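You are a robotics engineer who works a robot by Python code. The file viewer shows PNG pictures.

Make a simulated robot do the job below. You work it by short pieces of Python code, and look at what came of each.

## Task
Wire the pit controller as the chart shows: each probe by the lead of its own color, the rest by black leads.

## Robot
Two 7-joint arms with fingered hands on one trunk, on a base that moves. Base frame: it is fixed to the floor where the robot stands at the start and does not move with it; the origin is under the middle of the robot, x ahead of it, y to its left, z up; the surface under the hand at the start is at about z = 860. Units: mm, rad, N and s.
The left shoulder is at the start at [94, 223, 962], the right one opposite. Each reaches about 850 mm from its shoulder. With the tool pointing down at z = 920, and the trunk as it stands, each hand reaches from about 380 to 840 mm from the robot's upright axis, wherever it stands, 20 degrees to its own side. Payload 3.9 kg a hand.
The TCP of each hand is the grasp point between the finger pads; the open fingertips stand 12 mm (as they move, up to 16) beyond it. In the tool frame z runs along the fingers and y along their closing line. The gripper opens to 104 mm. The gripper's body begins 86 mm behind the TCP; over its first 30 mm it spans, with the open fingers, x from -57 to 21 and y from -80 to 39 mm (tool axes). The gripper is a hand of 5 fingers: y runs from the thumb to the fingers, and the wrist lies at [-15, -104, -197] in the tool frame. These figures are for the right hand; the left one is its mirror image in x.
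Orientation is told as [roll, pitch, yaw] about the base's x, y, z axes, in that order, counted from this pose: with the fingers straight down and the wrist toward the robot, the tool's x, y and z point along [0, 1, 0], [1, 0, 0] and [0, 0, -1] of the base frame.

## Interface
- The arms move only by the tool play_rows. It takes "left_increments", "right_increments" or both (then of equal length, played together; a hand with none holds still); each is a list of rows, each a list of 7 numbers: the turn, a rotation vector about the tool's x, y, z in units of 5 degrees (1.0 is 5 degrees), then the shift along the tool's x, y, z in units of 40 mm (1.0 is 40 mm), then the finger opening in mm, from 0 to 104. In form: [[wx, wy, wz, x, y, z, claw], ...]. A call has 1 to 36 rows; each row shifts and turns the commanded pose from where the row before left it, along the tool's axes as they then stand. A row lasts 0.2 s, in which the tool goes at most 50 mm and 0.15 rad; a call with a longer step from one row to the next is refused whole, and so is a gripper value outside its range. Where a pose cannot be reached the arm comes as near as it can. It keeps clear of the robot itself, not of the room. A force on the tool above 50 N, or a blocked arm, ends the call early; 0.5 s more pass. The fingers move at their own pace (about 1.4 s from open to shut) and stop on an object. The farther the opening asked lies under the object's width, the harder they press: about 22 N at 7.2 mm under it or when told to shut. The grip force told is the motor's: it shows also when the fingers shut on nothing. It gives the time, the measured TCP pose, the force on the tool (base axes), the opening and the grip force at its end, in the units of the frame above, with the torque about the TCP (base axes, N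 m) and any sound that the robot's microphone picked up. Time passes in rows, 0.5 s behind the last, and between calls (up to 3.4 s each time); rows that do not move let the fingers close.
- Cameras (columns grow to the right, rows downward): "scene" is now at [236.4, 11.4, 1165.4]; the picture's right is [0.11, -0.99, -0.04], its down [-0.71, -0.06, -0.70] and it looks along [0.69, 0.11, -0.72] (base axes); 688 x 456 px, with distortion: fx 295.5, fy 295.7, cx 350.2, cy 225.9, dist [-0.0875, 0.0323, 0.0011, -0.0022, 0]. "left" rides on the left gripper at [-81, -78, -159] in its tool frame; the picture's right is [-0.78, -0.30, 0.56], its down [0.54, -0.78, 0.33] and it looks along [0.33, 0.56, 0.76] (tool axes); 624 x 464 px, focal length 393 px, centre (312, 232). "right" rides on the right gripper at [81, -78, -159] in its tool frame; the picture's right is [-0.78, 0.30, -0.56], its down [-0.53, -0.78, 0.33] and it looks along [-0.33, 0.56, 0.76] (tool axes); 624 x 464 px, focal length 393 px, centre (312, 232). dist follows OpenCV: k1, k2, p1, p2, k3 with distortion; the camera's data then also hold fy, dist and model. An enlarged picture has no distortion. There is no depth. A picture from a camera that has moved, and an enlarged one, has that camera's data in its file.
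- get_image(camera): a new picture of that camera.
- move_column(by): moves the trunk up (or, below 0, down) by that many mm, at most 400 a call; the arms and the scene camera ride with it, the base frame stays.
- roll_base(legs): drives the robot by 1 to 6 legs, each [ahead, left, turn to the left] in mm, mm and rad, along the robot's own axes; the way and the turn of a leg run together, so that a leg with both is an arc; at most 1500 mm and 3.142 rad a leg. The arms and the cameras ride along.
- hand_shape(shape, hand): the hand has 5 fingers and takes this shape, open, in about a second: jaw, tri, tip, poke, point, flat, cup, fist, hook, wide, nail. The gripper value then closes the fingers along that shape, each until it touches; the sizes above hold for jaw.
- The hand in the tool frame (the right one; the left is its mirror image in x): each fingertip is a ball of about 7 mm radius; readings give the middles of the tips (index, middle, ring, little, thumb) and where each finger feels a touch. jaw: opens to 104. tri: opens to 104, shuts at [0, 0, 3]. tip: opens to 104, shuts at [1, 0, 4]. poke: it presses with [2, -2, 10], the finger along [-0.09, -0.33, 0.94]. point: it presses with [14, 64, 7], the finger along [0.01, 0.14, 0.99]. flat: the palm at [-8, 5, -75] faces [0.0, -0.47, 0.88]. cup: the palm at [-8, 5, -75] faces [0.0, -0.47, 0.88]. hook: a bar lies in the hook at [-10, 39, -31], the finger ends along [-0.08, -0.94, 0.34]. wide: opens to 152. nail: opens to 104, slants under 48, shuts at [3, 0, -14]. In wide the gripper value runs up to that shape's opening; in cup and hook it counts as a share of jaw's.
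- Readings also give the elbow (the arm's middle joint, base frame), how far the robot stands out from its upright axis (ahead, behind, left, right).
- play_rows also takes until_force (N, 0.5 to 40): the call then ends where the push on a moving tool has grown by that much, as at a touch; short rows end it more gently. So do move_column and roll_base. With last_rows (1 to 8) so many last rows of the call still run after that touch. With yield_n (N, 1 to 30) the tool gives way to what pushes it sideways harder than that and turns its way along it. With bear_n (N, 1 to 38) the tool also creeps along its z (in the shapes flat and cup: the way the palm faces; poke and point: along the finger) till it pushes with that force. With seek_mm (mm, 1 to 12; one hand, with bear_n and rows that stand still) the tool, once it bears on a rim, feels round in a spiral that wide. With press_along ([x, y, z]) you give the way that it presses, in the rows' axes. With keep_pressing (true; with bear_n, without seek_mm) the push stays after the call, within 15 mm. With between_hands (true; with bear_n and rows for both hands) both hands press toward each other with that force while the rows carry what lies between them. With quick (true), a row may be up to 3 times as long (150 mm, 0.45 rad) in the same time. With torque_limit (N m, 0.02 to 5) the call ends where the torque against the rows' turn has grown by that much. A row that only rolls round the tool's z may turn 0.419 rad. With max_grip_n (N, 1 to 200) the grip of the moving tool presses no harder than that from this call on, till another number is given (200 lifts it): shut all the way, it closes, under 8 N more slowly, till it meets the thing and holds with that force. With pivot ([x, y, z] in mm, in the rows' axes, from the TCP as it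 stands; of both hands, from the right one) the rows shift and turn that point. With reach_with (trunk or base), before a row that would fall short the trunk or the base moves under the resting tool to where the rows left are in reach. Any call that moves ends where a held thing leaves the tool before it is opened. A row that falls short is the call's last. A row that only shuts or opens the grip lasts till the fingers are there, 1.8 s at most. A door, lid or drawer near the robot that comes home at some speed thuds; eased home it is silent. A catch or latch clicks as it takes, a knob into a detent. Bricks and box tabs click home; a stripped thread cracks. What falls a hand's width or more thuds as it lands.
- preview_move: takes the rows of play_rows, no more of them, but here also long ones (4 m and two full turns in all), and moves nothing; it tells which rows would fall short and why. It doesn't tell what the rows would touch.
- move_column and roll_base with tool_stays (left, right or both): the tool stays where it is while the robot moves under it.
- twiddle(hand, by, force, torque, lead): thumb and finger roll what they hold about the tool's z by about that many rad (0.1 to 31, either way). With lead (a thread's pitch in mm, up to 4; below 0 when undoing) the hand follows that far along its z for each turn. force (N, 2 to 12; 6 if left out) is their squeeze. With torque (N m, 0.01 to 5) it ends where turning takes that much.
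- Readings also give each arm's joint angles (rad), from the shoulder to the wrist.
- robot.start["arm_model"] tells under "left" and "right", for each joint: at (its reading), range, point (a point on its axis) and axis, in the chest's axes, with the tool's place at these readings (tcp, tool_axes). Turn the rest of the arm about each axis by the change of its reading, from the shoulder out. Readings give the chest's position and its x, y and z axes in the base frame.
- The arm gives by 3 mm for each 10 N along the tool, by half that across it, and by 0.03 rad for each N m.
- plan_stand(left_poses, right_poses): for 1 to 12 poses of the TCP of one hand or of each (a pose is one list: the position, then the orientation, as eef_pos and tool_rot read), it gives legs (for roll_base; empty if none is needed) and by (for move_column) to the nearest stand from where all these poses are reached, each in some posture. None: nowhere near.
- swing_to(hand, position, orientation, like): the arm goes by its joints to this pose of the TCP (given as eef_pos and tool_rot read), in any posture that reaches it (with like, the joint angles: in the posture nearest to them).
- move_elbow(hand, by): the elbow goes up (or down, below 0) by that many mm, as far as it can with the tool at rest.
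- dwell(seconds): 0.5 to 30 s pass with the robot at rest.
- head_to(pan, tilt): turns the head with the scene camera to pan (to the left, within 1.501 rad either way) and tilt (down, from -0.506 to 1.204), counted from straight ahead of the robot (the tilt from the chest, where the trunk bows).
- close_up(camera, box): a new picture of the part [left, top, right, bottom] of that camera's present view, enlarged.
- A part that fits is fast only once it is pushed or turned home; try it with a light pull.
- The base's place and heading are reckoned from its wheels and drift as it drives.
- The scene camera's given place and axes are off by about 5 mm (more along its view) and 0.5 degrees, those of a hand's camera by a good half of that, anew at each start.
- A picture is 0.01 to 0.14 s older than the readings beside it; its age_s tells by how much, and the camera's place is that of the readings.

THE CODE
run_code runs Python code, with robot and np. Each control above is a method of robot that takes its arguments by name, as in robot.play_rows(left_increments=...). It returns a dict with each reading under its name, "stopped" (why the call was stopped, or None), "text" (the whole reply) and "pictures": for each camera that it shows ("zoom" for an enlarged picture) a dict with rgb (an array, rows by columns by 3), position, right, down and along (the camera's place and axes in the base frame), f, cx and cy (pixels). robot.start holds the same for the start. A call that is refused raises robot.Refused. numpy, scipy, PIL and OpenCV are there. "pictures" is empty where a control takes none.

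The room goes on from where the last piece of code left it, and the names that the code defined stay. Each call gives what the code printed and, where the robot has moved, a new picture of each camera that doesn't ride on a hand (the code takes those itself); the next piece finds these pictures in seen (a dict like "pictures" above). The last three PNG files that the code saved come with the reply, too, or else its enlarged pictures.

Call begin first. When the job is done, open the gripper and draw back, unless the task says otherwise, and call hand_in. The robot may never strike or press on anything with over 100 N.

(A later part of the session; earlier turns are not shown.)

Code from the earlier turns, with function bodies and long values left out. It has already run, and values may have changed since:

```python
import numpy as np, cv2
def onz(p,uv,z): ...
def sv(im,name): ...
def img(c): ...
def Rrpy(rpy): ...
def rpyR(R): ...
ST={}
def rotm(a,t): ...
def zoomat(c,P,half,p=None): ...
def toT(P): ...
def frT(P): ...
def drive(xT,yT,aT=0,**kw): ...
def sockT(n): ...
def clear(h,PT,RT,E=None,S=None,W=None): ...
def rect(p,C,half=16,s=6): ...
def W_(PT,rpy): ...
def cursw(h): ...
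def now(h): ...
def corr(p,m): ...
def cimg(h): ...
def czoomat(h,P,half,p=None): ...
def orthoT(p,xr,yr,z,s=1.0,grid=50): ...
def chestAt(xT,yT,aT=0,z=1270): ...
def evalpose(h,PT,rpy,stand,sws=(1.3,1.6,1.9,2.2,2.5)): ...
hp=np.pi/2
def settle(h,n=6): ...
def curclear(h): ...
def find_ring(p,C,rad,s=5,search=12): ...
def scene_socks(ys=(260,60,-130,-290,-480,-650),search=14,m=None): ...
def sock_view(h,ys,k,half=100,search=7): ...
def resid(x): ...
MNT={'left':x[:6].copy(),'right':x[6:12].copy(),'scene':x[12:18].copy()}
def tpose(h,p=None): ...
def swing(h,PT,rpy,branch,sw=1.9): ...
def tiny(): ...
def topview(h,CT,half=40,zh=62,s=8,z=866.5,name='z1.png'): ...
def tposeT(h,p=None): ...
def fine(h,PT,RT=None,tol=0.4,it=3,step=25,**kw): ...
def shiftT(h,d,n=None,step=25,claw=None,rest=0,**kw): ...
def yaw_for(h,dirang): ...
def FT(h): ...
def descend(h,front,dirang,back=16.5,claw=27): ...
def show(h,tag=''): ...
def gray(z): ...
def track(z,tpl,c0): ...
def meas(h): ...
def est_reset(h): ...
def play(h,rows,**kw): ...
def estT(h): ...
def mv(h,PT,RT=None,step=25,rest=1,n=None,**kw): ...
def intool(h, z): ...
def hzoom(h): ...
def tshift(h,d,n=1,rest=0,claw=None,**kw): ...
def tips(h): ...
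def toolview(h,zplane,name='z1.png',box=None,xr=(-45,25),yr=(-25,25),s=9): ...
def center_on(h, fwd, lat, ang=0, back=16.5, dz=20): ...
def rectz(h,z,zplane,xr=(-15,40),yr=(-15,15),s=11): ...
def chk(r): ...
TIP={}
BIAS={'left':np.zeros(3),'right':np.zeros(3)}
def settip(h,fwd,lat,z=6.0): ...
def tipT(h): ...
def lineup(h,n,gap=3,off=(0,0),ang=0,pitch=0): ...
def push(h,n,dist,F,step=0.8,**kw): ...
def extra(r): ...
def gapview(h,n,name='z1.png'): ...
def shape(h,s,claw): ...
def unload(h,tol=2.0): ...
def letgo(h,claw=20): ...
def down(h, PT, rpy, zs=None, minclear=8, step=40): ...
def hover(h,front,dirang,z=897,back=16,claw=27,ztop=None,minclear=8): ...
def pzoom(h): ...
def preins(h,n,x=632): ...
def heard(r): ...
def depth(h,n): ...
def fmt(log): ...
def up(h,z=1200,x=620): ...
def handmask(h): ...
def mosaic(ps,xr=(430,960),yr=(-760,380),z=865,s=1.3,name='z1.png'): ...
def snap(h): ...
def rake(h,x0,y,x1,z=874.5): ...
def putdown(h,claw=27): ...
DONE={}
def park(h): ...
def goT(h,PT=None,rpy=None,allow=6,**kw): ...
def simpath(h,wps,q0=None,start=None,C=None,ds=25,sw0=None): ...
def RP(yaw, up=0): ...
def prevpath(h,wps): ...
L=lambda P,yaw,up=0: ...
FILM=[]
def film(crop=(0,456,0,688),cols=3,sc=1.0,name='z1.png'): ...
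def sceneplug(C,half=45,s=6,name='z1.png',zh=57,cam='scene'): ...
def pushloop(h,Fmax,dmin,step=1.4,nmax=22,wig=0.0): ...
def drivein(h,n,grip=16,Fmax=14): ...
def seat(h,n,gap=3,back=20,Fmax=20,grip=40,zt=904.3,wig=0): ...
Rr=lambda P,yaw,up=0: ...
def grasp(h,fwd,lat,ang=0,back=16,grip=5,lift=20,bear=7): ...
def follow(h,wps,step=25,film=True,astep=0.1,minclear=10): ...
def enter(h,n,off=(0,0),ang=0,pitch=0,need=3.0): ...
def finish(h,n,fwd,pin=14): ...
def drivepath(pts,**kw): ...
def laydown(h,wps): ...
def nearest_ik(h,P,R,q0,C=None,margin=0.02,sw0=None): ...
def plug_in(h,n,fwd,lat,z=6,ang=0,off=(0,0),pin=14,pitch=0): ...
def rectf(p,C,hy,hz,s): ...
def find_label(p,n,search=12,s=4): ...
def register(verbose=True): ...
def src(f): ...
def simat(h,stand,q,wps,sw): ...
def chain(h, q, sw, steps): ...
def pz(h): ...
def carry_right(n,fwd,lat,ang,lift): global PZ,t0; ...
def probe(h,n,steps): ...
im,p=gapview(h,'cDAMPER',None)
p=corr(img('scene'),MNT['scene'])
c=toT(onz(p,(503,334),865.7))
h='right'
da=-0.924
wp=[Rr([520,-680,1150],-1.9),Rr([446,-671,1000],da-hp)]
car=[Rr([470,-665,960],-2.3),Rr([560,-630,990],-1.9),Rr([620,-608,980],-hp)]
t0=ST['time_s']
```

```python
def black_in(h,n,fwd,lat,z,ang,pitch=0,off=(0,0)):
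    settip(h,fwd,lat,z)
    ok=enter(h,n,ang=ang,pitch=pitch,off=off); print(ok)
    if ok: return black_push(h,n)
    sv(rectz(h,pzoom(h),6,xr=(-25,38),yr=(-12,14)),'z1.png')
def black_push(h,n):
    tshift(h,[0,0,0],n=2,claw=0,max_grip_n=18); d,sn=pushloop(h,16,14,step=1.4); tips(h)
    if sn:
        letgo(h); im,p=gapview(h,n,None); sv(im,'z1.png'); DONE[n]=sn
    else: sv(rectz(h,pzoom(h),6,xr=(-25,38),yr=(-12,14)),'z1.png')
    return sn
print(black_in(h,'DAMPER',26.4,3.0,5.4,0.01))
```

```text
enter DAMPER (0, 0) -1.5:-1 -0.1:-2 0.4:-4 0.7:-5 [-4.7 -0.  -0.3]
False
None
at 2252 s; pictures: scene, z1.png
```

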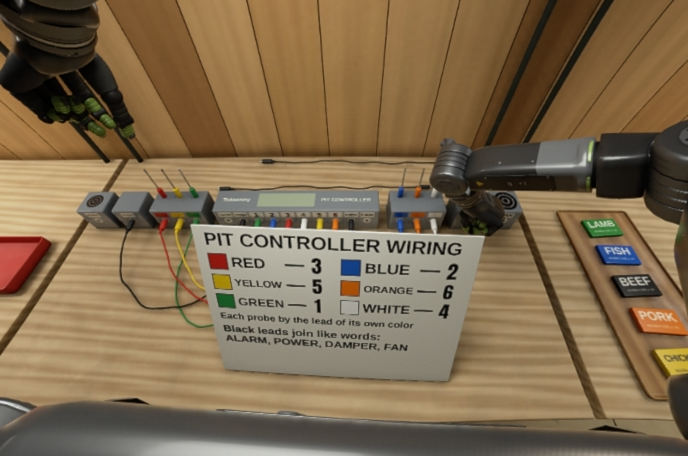

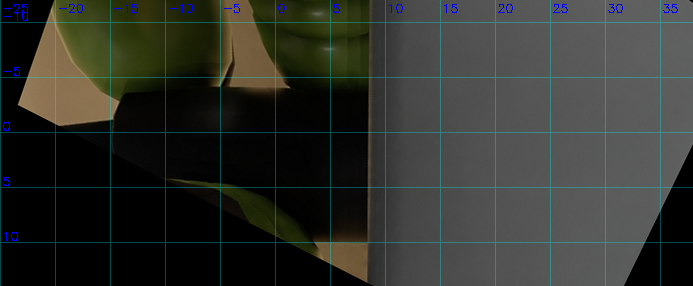

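```python
z=czoomat('scene',frT(sockT('DAMPER')),57); o=rect(z,sockT('DAMPER'),30,10); sv(o[0],'z1.png'); tips(h); now(h); print(tipT(h), sockT('DAMPER'))
```

```text
tips [9.0, 8.7, 4.5] [-9.0, 9.8, 3.5] [-1.4, -14.5, 3.1] touch [[9.4, 3.0, 5.6], [-8.6, 4.0, 4.4], None, None, [-0.1, -7.4, 5.9]] w 5.8 g 5.0 F [-4.7 -0.  -0.3]
right T [ 655.7 -607.3  905.7] rpy [-0.002, 0.0, -1.577] F [-4.7 -0.  -0.3] w 5.8 g 5.0 sw 1.99 q [ 1.58  0.5  -2.11  1.55 -1.88  1.6  -0.48] {'box': (8.5, 'h3'), 'needle': (20.0, 'h23'), 'table': (45.7, 'h1')}
[ 684.45 -604.28  900.25] [ 682.   -604.98  899.94]
at 2252 s; pictures: z1.png
```

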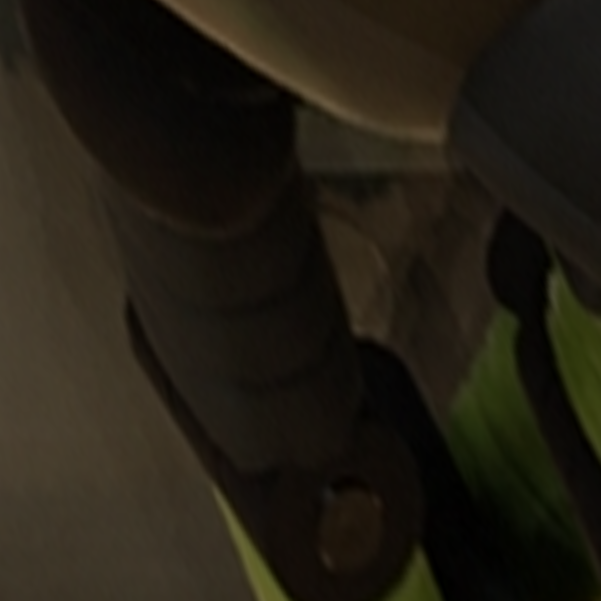

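```python
def tryoff(h,n,off,ang=0,F=4.0,nmax=7):
    shiftT(h,[-5,0,0],n=2,rest=0)
    sg=1 if h=='left' else -1; R=Rrpy([0,0,sg*hp])@rotm([0,0,1],-sg*ang); T=sockT(n)+BIAS[h]+[0,off[0],off[1]]
    mv(h,T-[3,0,0]-R@TIP[h],R,rest=1); mv(h,T-[1,0,0]-R@TIP[h],R,rest=1); log=[]
    for i in range(nmax):
        r=shiftT(h,[1.2,0,0],n=1,rest=1); f=FT(h); log.append('%.1f:%.1f'%(depth(h,n),f[0]))
        if f[0]<-F or r['stopped']: break
    print(off,' '.join(log),f.round(1),toT(meas(h)[0]).round(1)); return depth(h,n)
for off in [(0,-1.3),(1.3,0),(-1.3,0),(0,1.3)]:
    d=tryoff(h,'DAMPER',off,0.01)
    if d>2.2: break
tips(h); sv(rectz(h,pzoom(h),6,xr=(-25,38),yr=(-12,14)),'z1.png')
```

```text
(0, -1.3) -0.3:-2.4 0.2:-2.3 1.5:-4.2 [-4.2  0.   0.2] [ 657.1 -607.1  904.5]
  >> ['stopped in row 2 (right hand): the held thing left the tool; the commanded pose is now the measured one']
  >> ['stopped in row 1 (right hand): the held thing left the tool; the commanded pose is now the measured one']
(1.3, 0) 0.1:0.1 2.2:-0.2 2.6:-0.1 3.6:-0.8 5.3:-0.2 5.9:0.7 7.4:0.0 [ 0.   0.  -0.2] [ 663.  -604.7  906.5]
  tips [8.0, 2.7, 3.6] [-9.7, 3.6, 3.1] [0.3, -5.5, 3.4] touch [[9.4, 4.0, 4.7], [-9.4, 3.5, 3.7], None, None, [-0.7, -7.8, 5.1]] w 0.0 g 5.2 F [ 0.   0.  -0.2]
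at 2265 s; pictures: scene, z1.png
```

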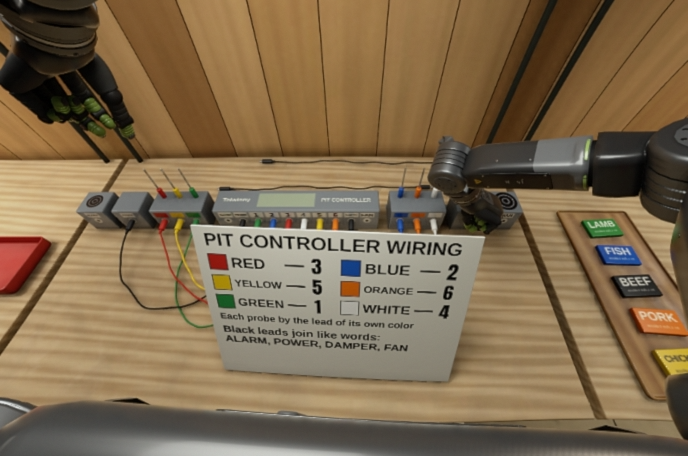

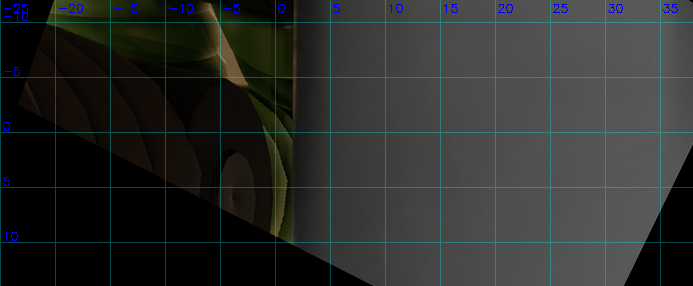

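```python
tshift(h,[0,0,0],n=2,claw=25,max_grip_n=200); shiftT(h,[-20,0,40],step=15)
goT(h,[600,-635,960],[0,0,-hp],quiet=True,minclear=5); a=snap(h); sv(a[1]['rgb'],'z2.png')
z=corr(zoomat(h,frT([650,-605,866]),130,corr(img(h),MNT[h])),MNT[h]); sv(orthoT(z,(580,700),(-670,-540),865.7,5,10),'z1.png')
```

```text
at 2269 s; pictures: scene, z2.png, z1.png
```

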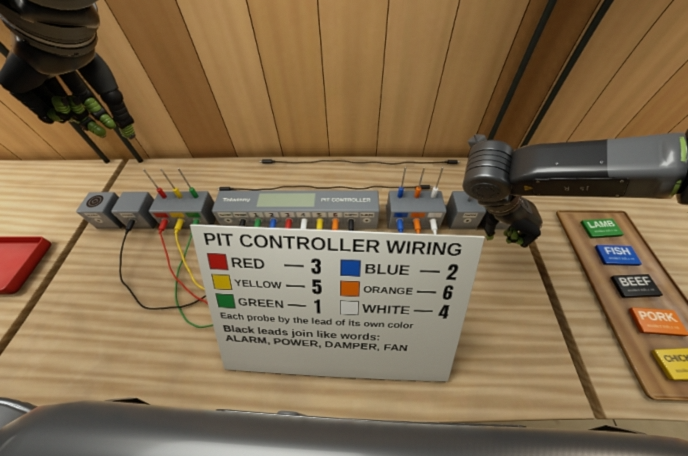

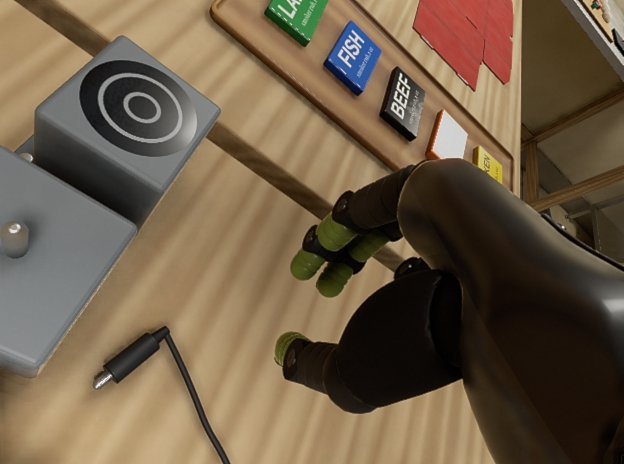

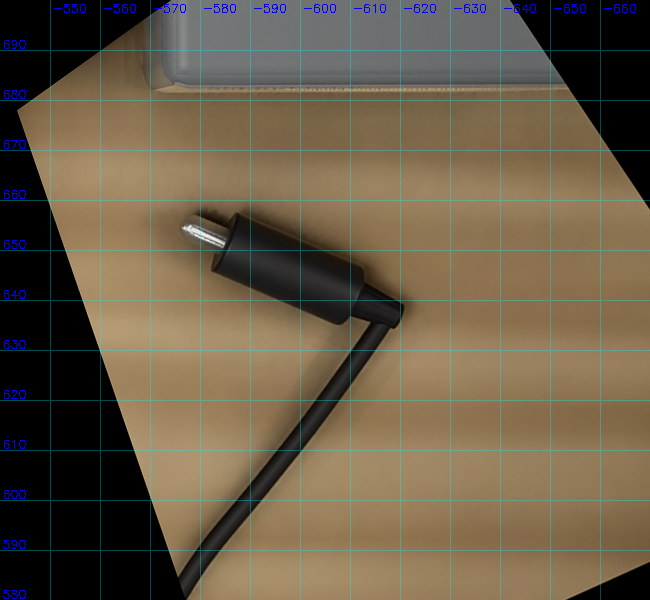

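```python
shape(h,'tip',3); Rl=rotm([0,1,0],-0.25)@Rrpy([0,0,-1.3])
Pt=np.array([664.5,-612,873.5]); 
for x in (664.5,640,615): print({k:v for k,v in clear(h,np.array([x,-612,873.5]),Rl).items() if v[0]<60})
print(simpath(h,[W_([650,-612,965],rpyR(Rl)),W_(Pt,rpyR(Rl)),W_([615,-612,873.5],rpyR(Rl))]))
```

```text
{'chart': (42.7, 'h22'), 'box': (-4.7, 'h1'), 'needle': (25.0, 'h1'), 'table': (13.1, 'h0')}
{'chart': (18.5, 'h22'), 'box': (19.8, 'h1'), 'needle': (46.6, 'h1'), 'table': (13.1, 'h0')}
{'chart': (-6.1, 'h22'), 'box': (44.8, 'h1'), 'table': (13.1, 'h0')}
{'ok': True, 'jump': 0.1, 'q2': 0.7, 'q': array([ 1.46,  0.66, -2.17,  1.92, -2.42,  1.57, -0.27]), 'sw': 1.95, 'dsw': 0.03, 'worst': {'chart': (-6.1, 'h22'), 'box': (-4.7, 'h1'), 'needle': (24.8, 'h1'), 'table': (13.1, 'h0')}}
at 2274 s; pictures: scene
```

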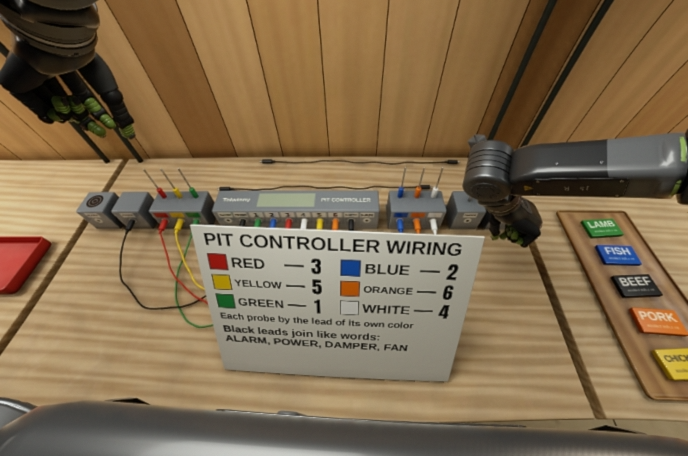

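```python
RL=lambda l,yaw:rotm([0,1,0],-l)@Rrpy([0,0,yaw])
chk(goT(h,[650,-612,965],rpyR(RL(0.25,-1.3)),quiet=True,minclear=5)); mv(h,[655,-612,920],RL(0.25,-1.3),rest=1)
r=mv(h,[664,-612,874],RL(0.25,-1.3),step=4,until_force=2.5,rest=1); print(r['stopped']); now(h); tips(h)
if not r['stopped']:
    for x,l in ((640,0.13),(615,0.0)):
        r=mv(h,[x,-612,874],RL(l,-1.3),step=3,until_force=5,rest=0); print(r['stopped'])
    now(h); shiftT(h,[3,-1,0],n=1); shiftT(h,[4,0,60],step=15)
    goT(h,[590,-635,960],[0,0,-hp],quiet=True,minclear=5); a=snap(h)
    z=corr(zoomat(h,frT([625,-600,866]),140,corr(img(h),MNT[h])),MNT[h]); sv(orthoT(z,(560,690),(-670,-540),865.7,5,10),'z1.png')
```

```text
None
right T [ 664.  -610.9  874. ] rpy [0.245, -0.066, -1.314] F [-0.2 -0.3  0.4] w 2.8 g 0.1 sw 2.04 q [ 1.53  0.57 -2.23  1.76 -2.33  1.46 -0.31] {'chart': (40.3, 'fore'), 'box': (-4.0, 'h1'), 'needle': (24.9, 'h1'), 'table': (13.5, 'h0')}
  tips [1.1, 8.8, 3.5] [-9.8, -3.4, -46.5] [-0.5, -8.8, 3.6] touch [[9.4, 4.0, 4.7], [-9.4, 3.5, 3.7], None, None, [-0.7, -7.8, 5.1]] w 2.8 g 0.1 F [-0.2 -0.3  0.4]
None
None
right T [ 615.1 -610.8  872.9] rpy [0.0, -0.001, -1.296] F [ 0.3 -0.7  0.2] w 2.8 g 0.1 sw 2.02 q [ 1.56  0.59 -2.21  1.79 -2.11  1.5  -0.5 ] {'chart': (39.9, 'fore'), 'box': (38.9, 'h3'), 'needle': (28.0, 'h23'), 'table': (12.9, 'h0')}
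at 2288 s; pictures: scene, z1.png
```

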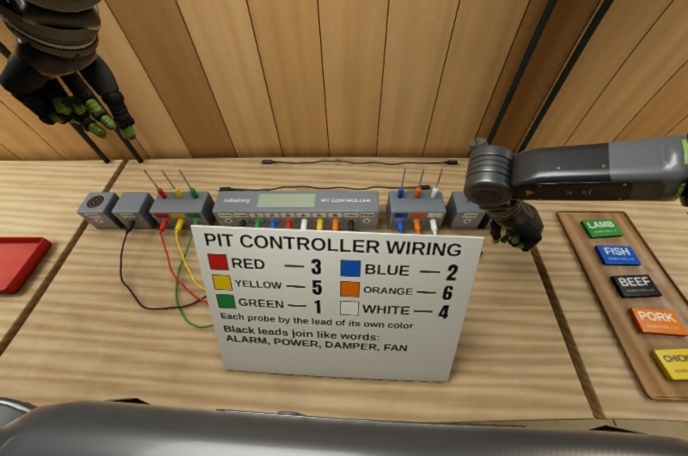

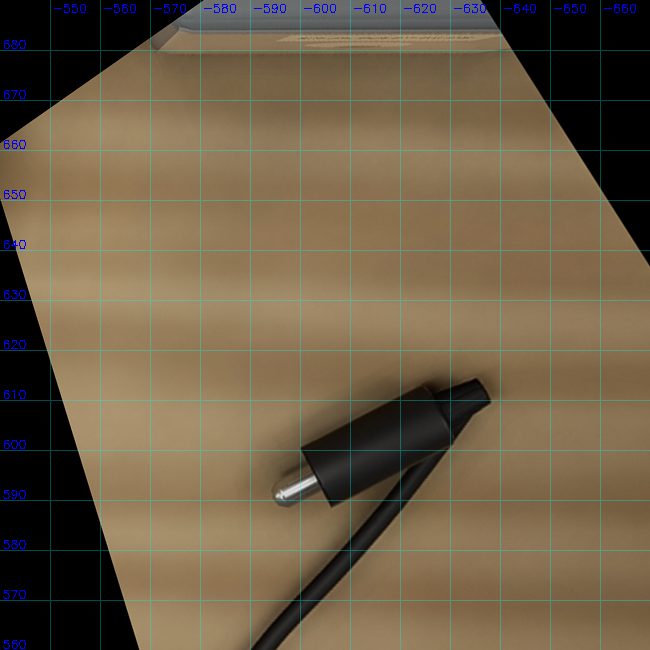

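```python
R=Rrpy([0,0,-3.0])
wp=[Rr([590,-620,1000],-1.6),Rr([580,-600,1010],-2.3),Rr([579,-581,960],-3.0)]
print(simpath(h,wp+[Rr([579,-581,872],-3.0),Rr([480,-630,872],-3.0)]))
follow(h,wp,step=30,film=False,astep=0.14)
mv(h,[579,-581,885],R,step=15,rest=1); r=mv(h,[579,-581,870],R,step=1.5,until_force=2); z0=estT(h)[0][2]; print(z0,r['stopped']); tips(h)
z0=max(z0+1.5,871.8); mv(h,[579,-581,z0],R,rest=0)
r=mv(h,[480,-630,z0],R,step=5,until_force=6,rest=1); print(r['stopped']); now(h); tips(h)
shiftT(h,[3,1,2],n=1); shiftT(h,[4,0,90],step=20)
goT(h,[480,-680,1000],[0,0,-2.0],quiet=True); a=snap(h)
sv(orthoT(a[1],(430,680),(-720,-520),865.7,3,20),'z1.png'); sv(a[1]['rgb'],'z2.png')
```

```text
{'ok': True, 'jump': 0.1, 'q2': 0.81, 'q': array([ 1.5 ,  0.81, -2.13,  1.74, -1.3 ,  1.47,  0.64]), 'sw': 1.98, 'dsw': 0.03, 'worst': {'chart': (36.8, 'h11'), 'box': (53.6, 'h20'), 'needle': (26.0, 'h22'), 'table': (12.0, 'h0')}}
  at [ 578. -582.  962.] t 2291.5 tz [4.7, 3.7, 5.1]
873.0041753973155 stopped in row 10 (right hand): the force on the tool changed by as much as was asked; the commanded pose now lies on the row's line, as far along as the tool got
  tips [1.1, 8.8, 3.5] [-9.8, -3.4, -46.5] [-0.5, -8.8, 3.6] touch [[4.0, 11.4, 12.6], None, None, None, None] w 2.8 g 0.0 F [0.5 0.3 0.7]
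None
right T [ 479.4 -629.5  874.6] rpy [0.003, 0.002, -3.006] F [0.3 0.1 0.2] w 4.1 g 0.0 sw 1.95 q [ 1.49  0.83 -2.1   1.76 -1.31  1.49  0.66] {'chart': (60.6, 'h19'), 'table': (14.5, 'h0')}
  tips [1.6, 7.8, 4.0] [-9.8, -3.4, -46.5] [-0.5, -8.8, 3.6] touch [[4.0, 11.4, 12.6], None, None, None, None] w 4.1 g 0.0 F [0.3 0.1 0.2]
at 2306 s; pictures: scene, z1.png, z2.png
```

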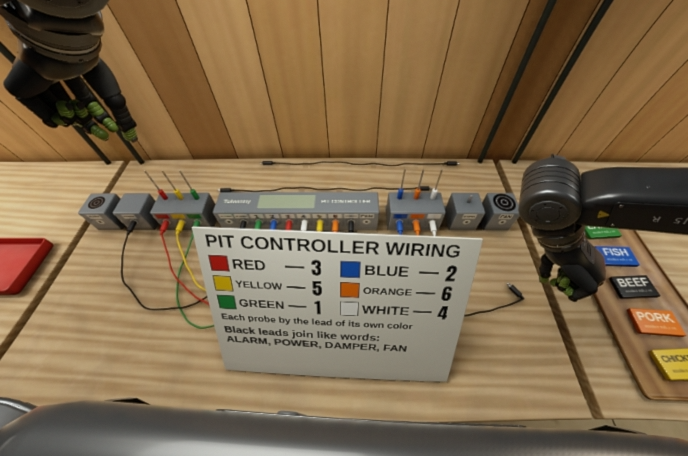

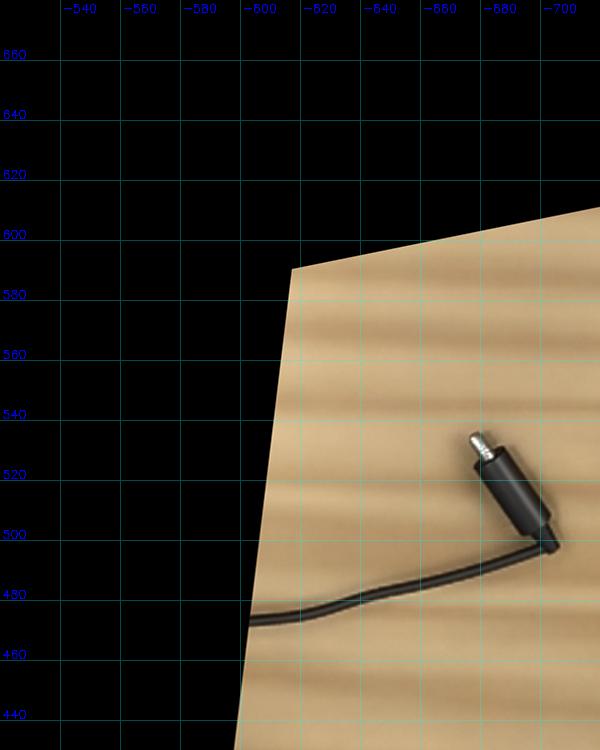

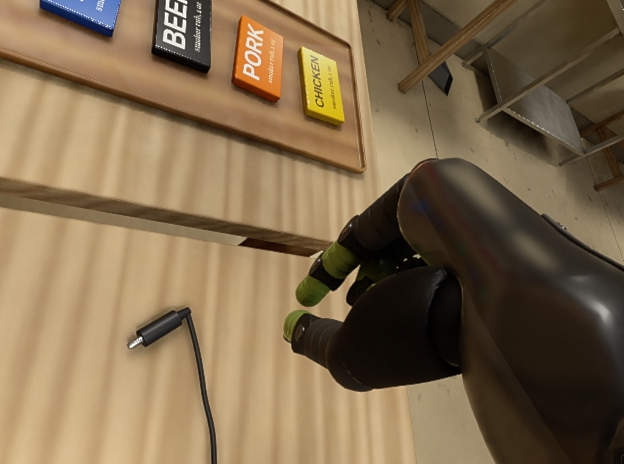

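```python
shape(h,'tri',26); da=0.60
print(simpath(h,[Rr([514,-692,1000],da-hp),Rr([514,-692,872],da-hp)]))
_=hover(h,[527.5,-683],da,claw=26)
```

```text
{'ok': True, 'jump': 0.12, 'q2': 1.22, 'q': array([ 1.3 ,  1.13, -2.05,  2.18, -2.67,  1.48, -0.84]), 'sw': 1.89, 'dsw': 0.02, 'worst': {'chart': (54.5, 'h22'), 'table': (12.0, 'h0')}}
right T [ 513.4 -690.2  897.6] rpy [0.0, -0.001, -0.969] F [ 0.   0.1 -0.1] w 23.9 g 0.0 sw 1.93 q [ 1.51  1.14 -2.21  2.25 -2.59  1.49 -0.81] {'chart': (54.3, 'h23'), 'table': (37.6, 'h0')}
at 2316 s; pictures: scene, z1.png
```

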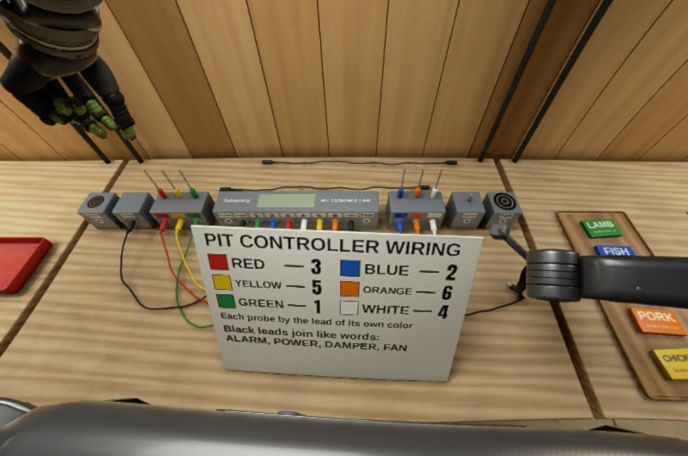

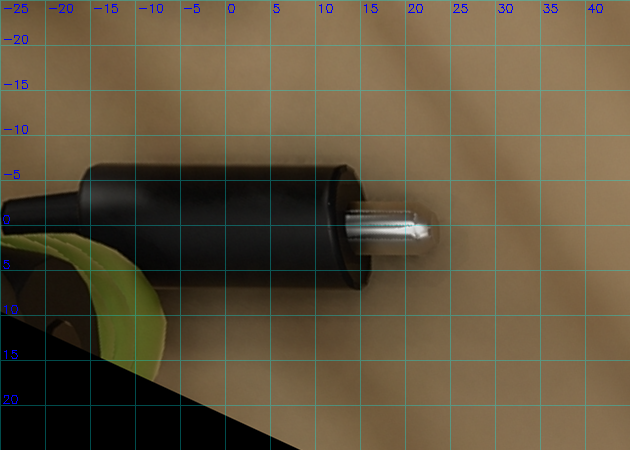

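```python
grasp(h,13.8,-1.8,0.005,back=15.3,lift=20); t0=ST['time_s']
follow(h,[Rr([550,-665,960],-1.25),Rr([615,-612,965],-hp)],step=25,film=False)
preins(h,'DAMPER'); print(ST['time_s']-t0)
```

```text
touch z 871.4 [-0.5 -0.3  6.2]
  tips [9.3, 6.4, 6.0] [-8.3, 6.4, 4.9] [-0.7, -14.6, 3.7] touch [[8.1, 1.6, 5.3], [-7.8, 2.0, 4.8], None, None, [-0.4, -9.4, 5.5]] w 1.5 g 4.6 F [ 0.1 -0.4  0.5]
  at [ 616. -611.  963.] t 2325.4 tz [4.7, 4.8, 4.9]
right T [ 631.9 -606.8  907.3] rpy [0.003, -0.005, -1.567] F [-0.2 -1.   0. ] w 1.5 g 5.1 sw 1.85 q [ 1.48  0.58 -1.98  1.67 -2.    1.7  -0.44] {'chart': (67.1, 'fore'), 'box': (32.1, 'h3'), 'needle': (20.4, 'h23'), 'table': (47.4, 'h0')}
  tips [9.3, 6.4, 6.0] [-8.3, 6.4, 4.9] [-0.7, -14.6, 3.7] touch [[9.6, 3.2, 4.4], [-7.8, 2.4, 5.3], None, None, [-0.4, -9.5, 5.2]] w 1.5 g 5.1 F [-0.2 -1.   0. ]
6.400000000000091
at 2328 s; pictures: scene, z1.png
```

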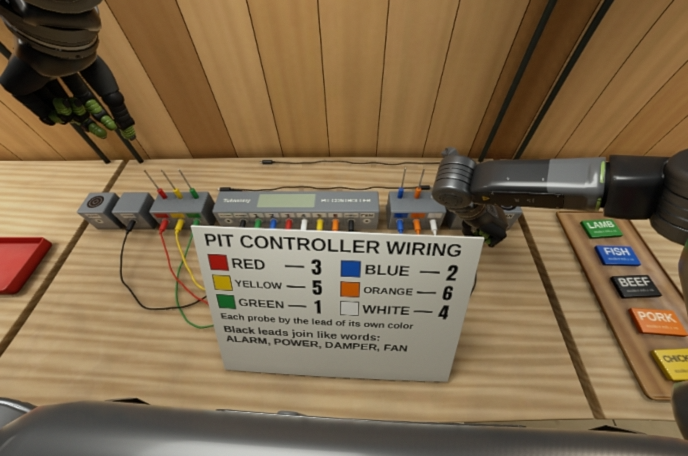

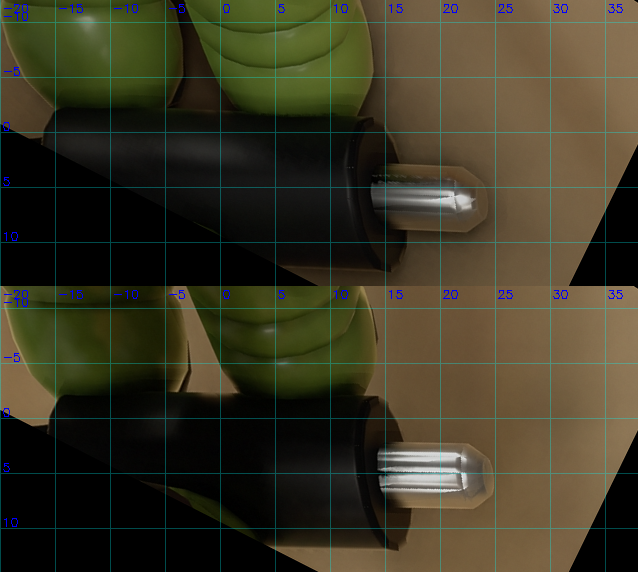

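```python
settip(h,24.9,5.3,5.6)
ok=enter(h,'DAMPER',ang=0.0); print(ok)
a=rectz(h,pzoom(h),6,xr=(-25,20),yr=(-12,8))
probe(h,'DAMPER',[[0.7,0,0],[0.7,0,0]])
sv(np.vstack([a,rectz(h,pzoom(h),6,xr=(-25,20),yr=(-12,8))]),'z1.png'); tips(h)
```

```text
enter DAMPER (0, 0) -1.0:-1 -1.1:-2 0.1:-2 2.0:-3 2.5:-4 [-4.3  0.2 -0.7]
True
[0.7, 0, 0] depth 1.8 [-6.5 -0.3  0.6] None
  tips [9.3, 6.4, 6.0] [-9.3, 7.0, 4.8] [-1.1, -16.1, 3.7] touch [[8.9, 2.1, 4.6], [-9.3, 2.0, 4.9], None, None, [-0.9, -9.2, 4.4]] w 1.6 g 5.0 F [-6.5 -0.3  0.6]
at 2335 s; pictures: scene, z1.png
```

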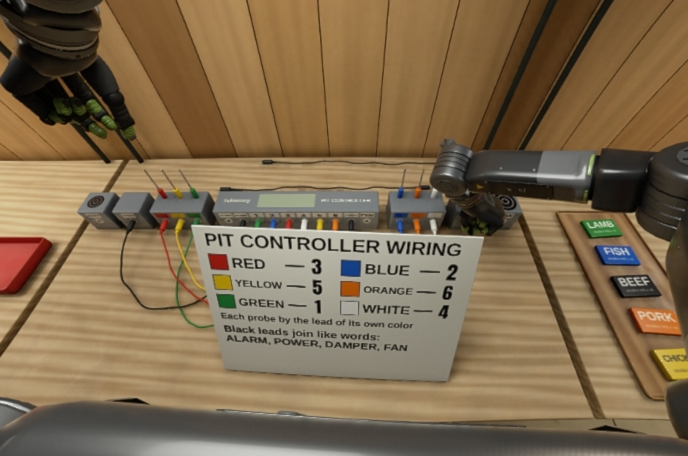

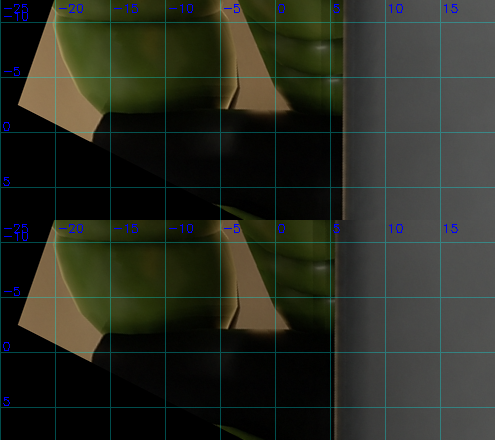

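```python
print(black_push(h,'DAMPER'))
```

```text
push 21.6:-6,-0,1 20.8:-7,-0,1 20.6:-8,0,1 19.2:-9,0,1 19.1:-11,-1,1 18.6:-12,0,1 17.4:-12,-1,1 17.1:-13,1,0 16.6:-19,0,0 snap 0
  tips [8.2, 5.0, 3.7] [-10.0, 5.6, 3.6] [-2.1, -14.5, 2.7] touch [[15.8, 19.4, -26.4], [-9.4, 1.5, 5.3], None, None, [-2.1, -9.5, 5.8]] w 0.9 g 17.8 F [-18.9   0.1   0.2]
0
at 2344 s; pictures: scene, z1.png
```

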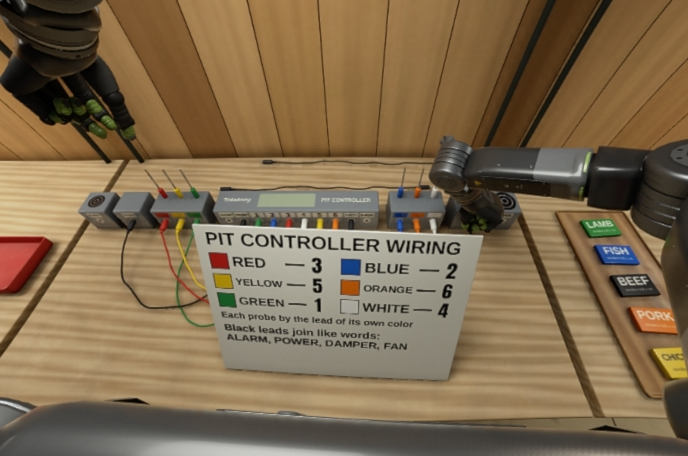

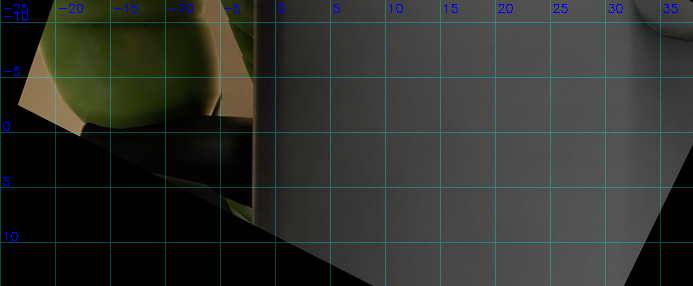

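```python
letgo(h); im,p=gapview(h,'DAMPER',None); sv(im,'z1.png')
```

```text
at 2352 s; pictures: scene, z1.png
```

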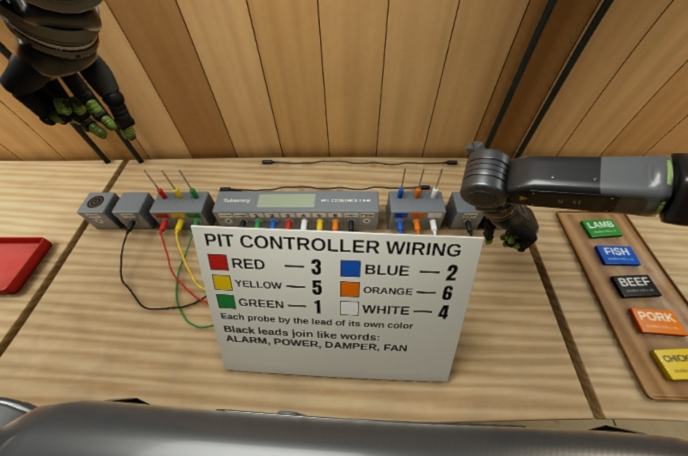

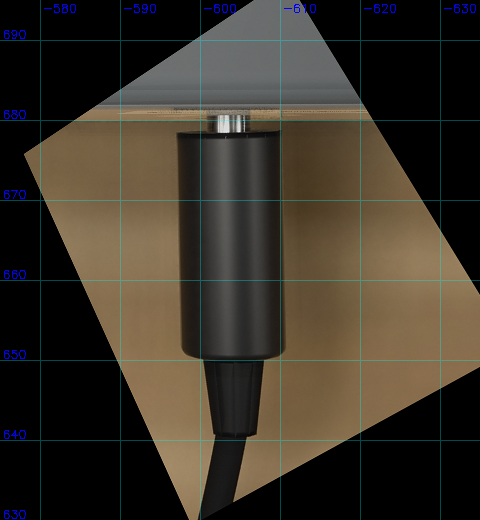

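```python
s=seat(h,'DAMPER',gap=3.5,back=20,Fmax=22); print(s)
if s>=0: letgo(h)
else: shiftT(h,[0,0,30],step=10)
im,p=gapview(h,'DAMPER',None); sv(im,'z1.png'); DONE['DAMPER']=s
```

```text
tips [0.7, 9.9, 4.2] [-9.2, -3.0, -53.8] [-0.3, -10.0, 2.0] touch [[1.1, 6.0, 5.7], None, None, None, [0.3, -5.6, 5.2]] w 7.0 g 21.9 F [-0.4 -0.6  0.7]
  >> ['heard: snap']
  push 23.7:-4,0,1 22.7:-6,-0,1 23.4:-9,-0,2 22.5:-9,-0,2 21.0:-11,-1,0 20.7:-12,0,1 21.1:-14,0,1 snap 3
3
at 2375 s; pictures: scene, z1.png
```

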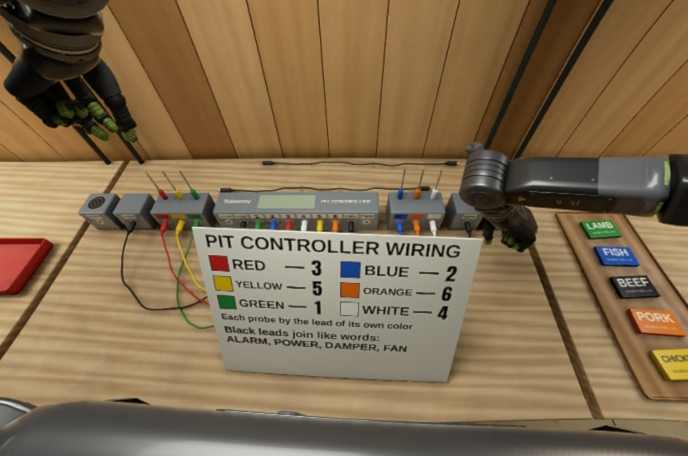

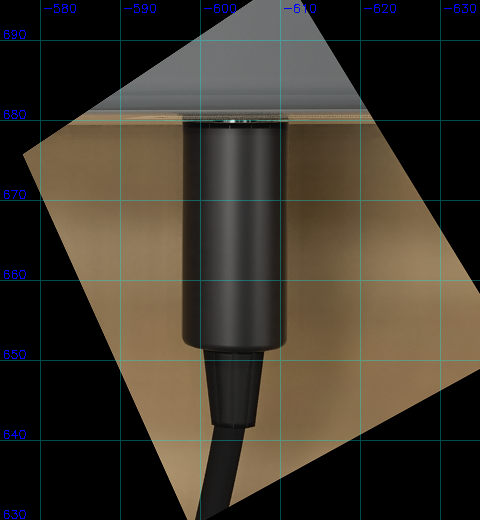

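```python
up('right'); shape('right','tri',27); goT('right',[620,-600,1230],[0,0,-1.0])
drive(215,-60,0.35); register(); now('left'); now('right')
p=corr(img('scene'),MNT['scene'])
ims=[]
for yc in (-20,):
    z=corr(zoomat('scene',frT([870,yc,865.7]),80,p),MNT['scene'])
    ims.append(orthoT(z,(780,960),(yc-130,yc+130),865.7,3.5,20))
sv(np.hstack(ims[::-1]),'z1.png')
sv(orthoT(p,(280,700),(-150,420),865.7,1.8,50),'z2.png')
```

```text
right T [ 618.4 -599.9 1230.5] rpy [0.001, 0.002, -1.006] F [ 0.  -0.4 -0.7] w 24.5 g 0.0 sw 1.97 q [ 2.36  0.72 -2.03  1.94 -1.59  1.75 -1.16] {}
base T [216.51 -62.21   0.  ] 0.342 stop None []
reg n=27 shift [ 1.79 -4.91 -1.92] rms 0.08 base [215. -58.   0.]
left T [ 456.6  401.9 1229.3] rpy [0.002, 0.002, 1.658] F [-0.  -0.2  0.1] w 24.3 g 0.1 sw 1.90 q [ 2.53  0.94 -2.21  2.03 -1.56  1.9  -1.01] {}
right T [ 708.2 -143.1 1230.8] rpy [0.002, 0.0, -0.605] F [-0.1  0.2 -0.3] w 24.5 g 0.0 sw 1.97 q [ 2.36  0.73 -2.03  1.95 -1.59  1.74 -1.16] {}
at 2387 s; pictures: scene, z1.png, z2.png
```

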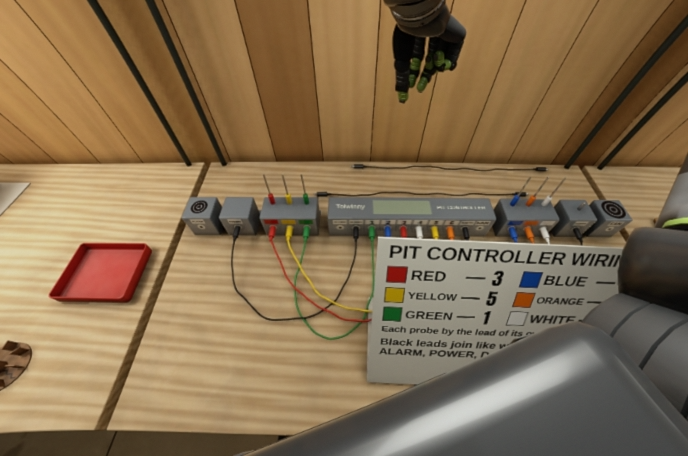

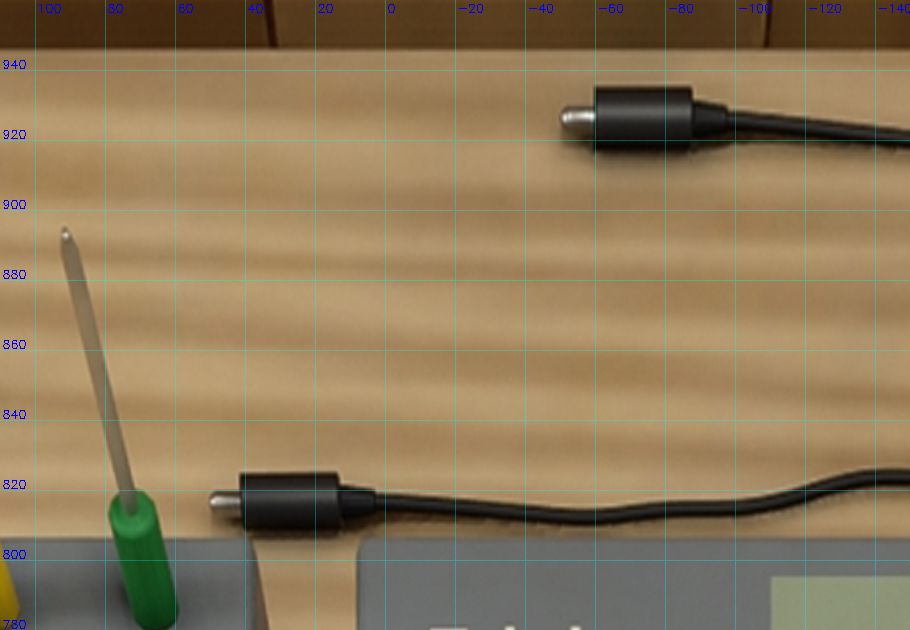

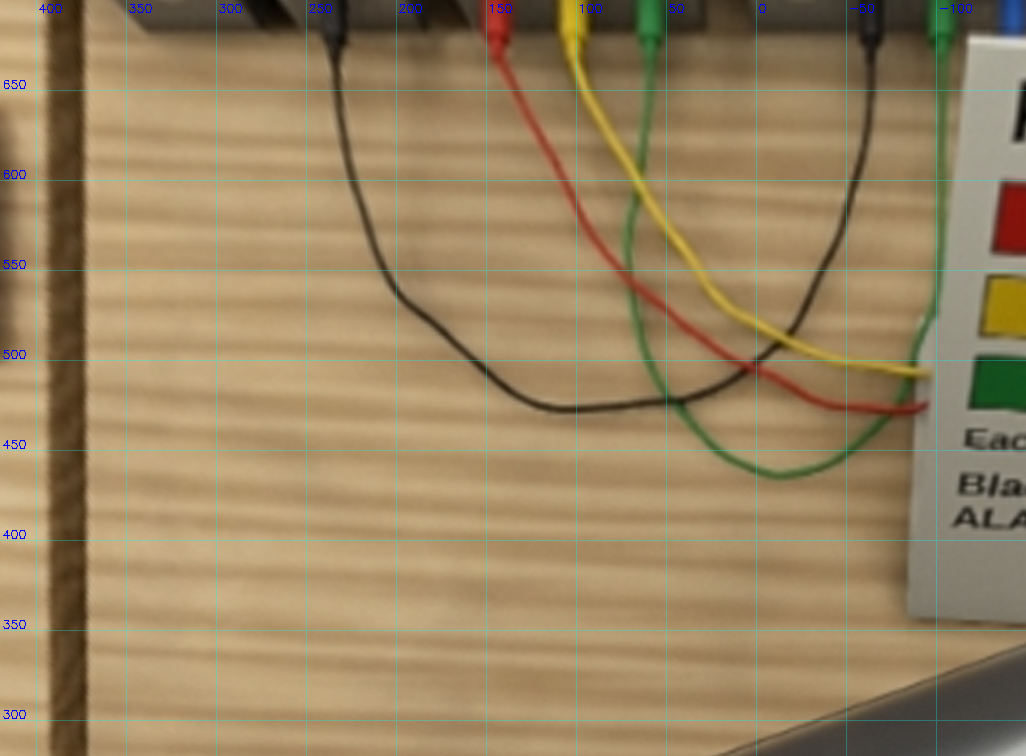

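```python
h='right'; Rf=rotm([0,1,0],0.15)@Rrpy([0,0,0]); rp=rpyR(Rf)
wp=[Rr([780,-40,1200],-0.2),W_([820,25,1100],rp),W_([820,25,900],rp)]
print(simpath(h,wp+[W_([817,25,873],rp),W_([858,10,873],rp),Rr([858,10,873],0)]))
follow(h,wp[:2],step=40,film=False,astep=0.14); down(h,[819,25,899],rp); mv(h,[819,25,899],Rf,rest=2); now(h)
z=corr(zoomat(h,frT([817,27,866]),70,corr(img(h),MNT[h])),MNT[h]); sv(orthoT(z,(790,850),(-10,70),865.7,8,10),'z1.png')
```

```text
{'ok': True, 'jump': 0.15, 'q2': 0.7, 'q': array([ 1.44,  0.31, -2.06,  1.09, -2.2 ,  0.9 , -1.57]), 'sw': 1.98, 'dsw': 0.03, 'worst': {'chart': (46.3, 'upper'), 'box': (35.9, 'h14'), 'needle': (15.8, 'h23'), 'table': (8.4, 'h0'), 'wall': (43.4, 'h6')}}
  at [ 820.   25. 1102.] t 2390.2 tz [4.9, 4.7]
right T [819.4  25.4 899.3] rpy [-0.002, 0.154, -0.003] F [ 0.3 -0.7  0.5] w 24.5 g 0.0 sw 2.03 q [ 1.54  0.29 -2.1   1.18 -1.94  0.95 -1.64] {'chart': (71.9, 'upper'), 'box': (40.7, 'h13'), 'needle': (29.3, 'h20'), 'table': (34.6, 'h1')}
at 2395 s; pictures: scene, z1.png
```

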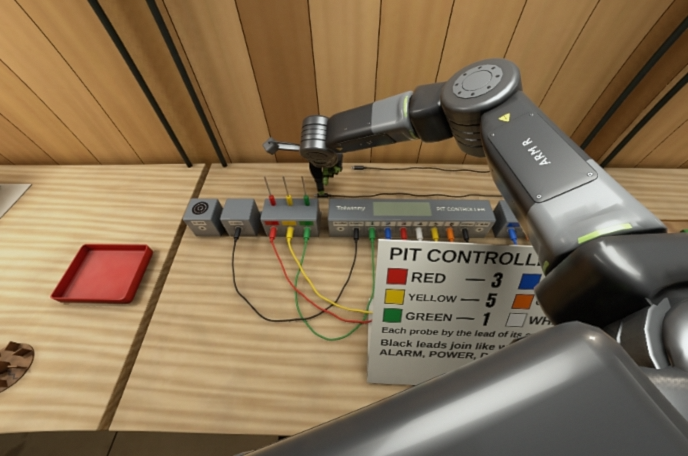

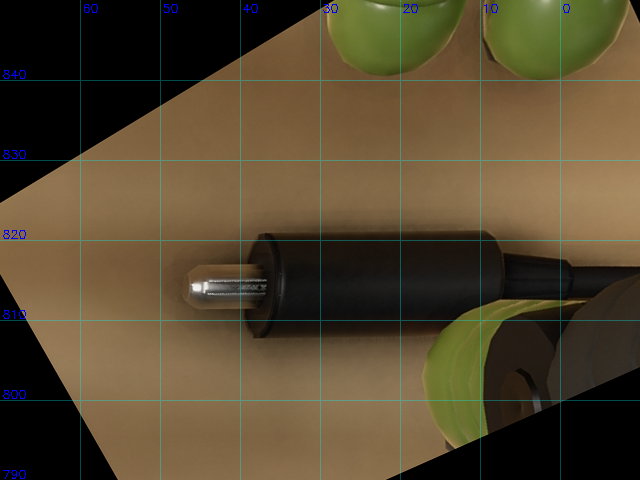

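```python
mv(h,[817.3,23,880],Rf,step=5,rest=0); r=mv(h,[817.3,23,871],Rf,step=1.5,until_force=3); print(estT(h)[0],r['stopped'])
tshift(h,[0,0,0],n=4,claw=0,max_grip_n=4); tips(h); shiftT(h,[0,0,1.2],n=1); z=estT(h)[0][2]
r=mv(h,[851,16,z],Rf,step=4,until_force=5,rest=1); print(r['stopped']); tips(h)
tshift(h,[0,0,0],n=2,claw=26,max_grip_n=200); shiftT(h,[0,0,22],step=8)
s=simpath(h,[Rr([850,16,897],0),Rr([850,16,872],0)]); print(s)
mv(h,[850,16,897],Rrpy([0,0,0]),n=3,rest=2); now(h)
_=toolview(h,estT(h)[0][2]-865.7)
```

```text
[817.09  23.68 874.41] stopped in row 6 (right hand): the force on the tool changed by as much as was asked; the commanded pose now lies on the row's line, as far along as the tool got
  tips [8.0, 10.1, 4.2] [-8.1, 9.2, 3.4] [0.1, -11.7, 2.8] touch [[9.4, 4.5, 4.6], [-8.5, 3.7, 5.5], None, None, [0.1, -6.0, 5.9]] w 6.6 g 4.1 F [ 0.2 -0.2  0.1]
None
  tips [8.0, 10.1, 4.2] [-8.1, 9.2, 3.4] [1.3, -9.9, 3.1] touch [[8.9, 4.5, 5.3], [-8.7, 4.3, 4.9], None, None, [0.3, -6.2, 5.4]] w 6.7 g 4.8 F [-0.3  0.   0.1]
{'ok': True, 'jump': 0.15, 'q2': 0.31, 'q': array([ 1.45,  0.29, -2.1 ,  1.11, -2.2 ,  0.89, -1.52]), 'sw': 2.02, 'dsw': 0.01, 'worst': {'chart': (53.4, 'upper'), 'box': (54.6, 'h20'), 'needle': (13.8, 'h23'), 'table': (12.0, 'h0'), 'wall': (55.2, 'h2')}}
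right T [850.   16.9 897.9] rpy [0.001, -0.007, 0.003] F [ 0.3  0.7 -0.3] w 26.5 g 0.1 sw 2.07 q [ 1.53  0.3  -2.15  1.18 -2.15  0.9  -1.49] {'chart': (70.1, 'upper'), 'box': (61.7, 'h14'), 'needle': (25.8, 'h23'), 'table': (38.1, 'h0'), 'wall': (58.2, 'h2')}
at 2406 s; pictures: scene, z1.png
```

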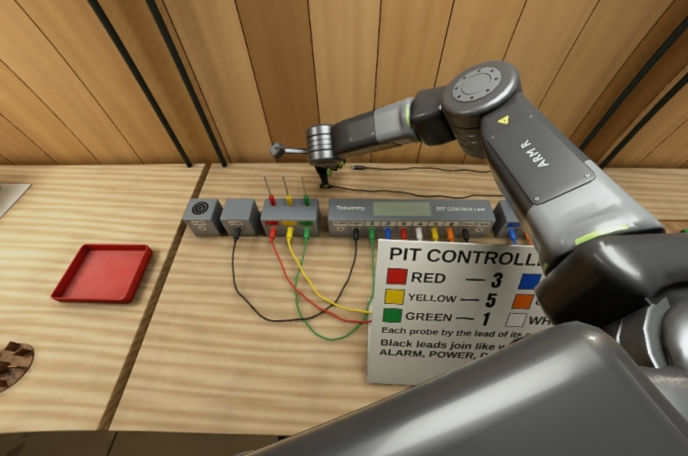

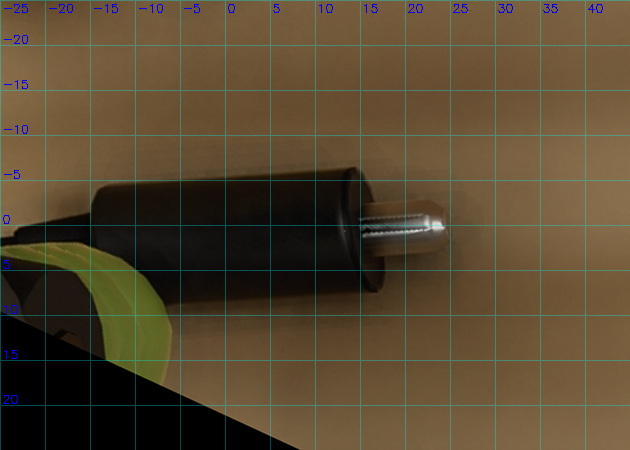

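```python
liftR=[Rr([852,10,960],0),Rr([852,-90,1200],-0.4,0.4),Rr([860,-190,1400],-1.1,1.0),Rr([875,-235,1560],-hp,1.4)]
s=simpath(h,liftR); print(s); print(prevpath(h,liftR))
layR=[Rr([400,-730,1490],-hp,1.1),Rr([452,-645,1420],-hp,1.0),Rr([505,-560,1370],-hp,0.9),Rr([560,-475,1295],-hp,0.7),Rr([612,-405,1170],-hp,0.25)]
for fin in [(222,-258,0),(222,-258,0.25)]:
    chain(h,s['q'],s['sw'],[((-60,-258,0),True,layR),(fin,False,[Rr([632,-363,950],-hp),Rr([660,-363,905],-hp),Rr([610,-372,872],-hp)])])
```

```text
{'ok': True, 'jump': 0.1, 'q2': 0.79, 'q': array([ 2.62,  0.59, -2.23,  1.43, -2.22,  1.64, -0.27]), 'sw': 2.1, 'dsw': 0.03, 'worst': {'chart': (78.8, 'upper'), 'box': (68.1, 'h13'), 'needle': (42.3, 'h23'), 'table': (58.7, 'h0'), 'wall': (55.9, 'h3'), 'lamp': (36.7, 'h23')}}
every row is in reach
(-60, -258, 0) from [ 499. -655. 1557.] {'ok': False, 'why': 'unreach at [ 612. -405. 1170.]', 'worst': {}}
(-60, -258, 0) from [ 499. -655. 1557.] {'ok': False, 'why': 'unreach at [ 612. -405. 1170.]', 'worst': {}}
at 2406 s; pictures: scene
```

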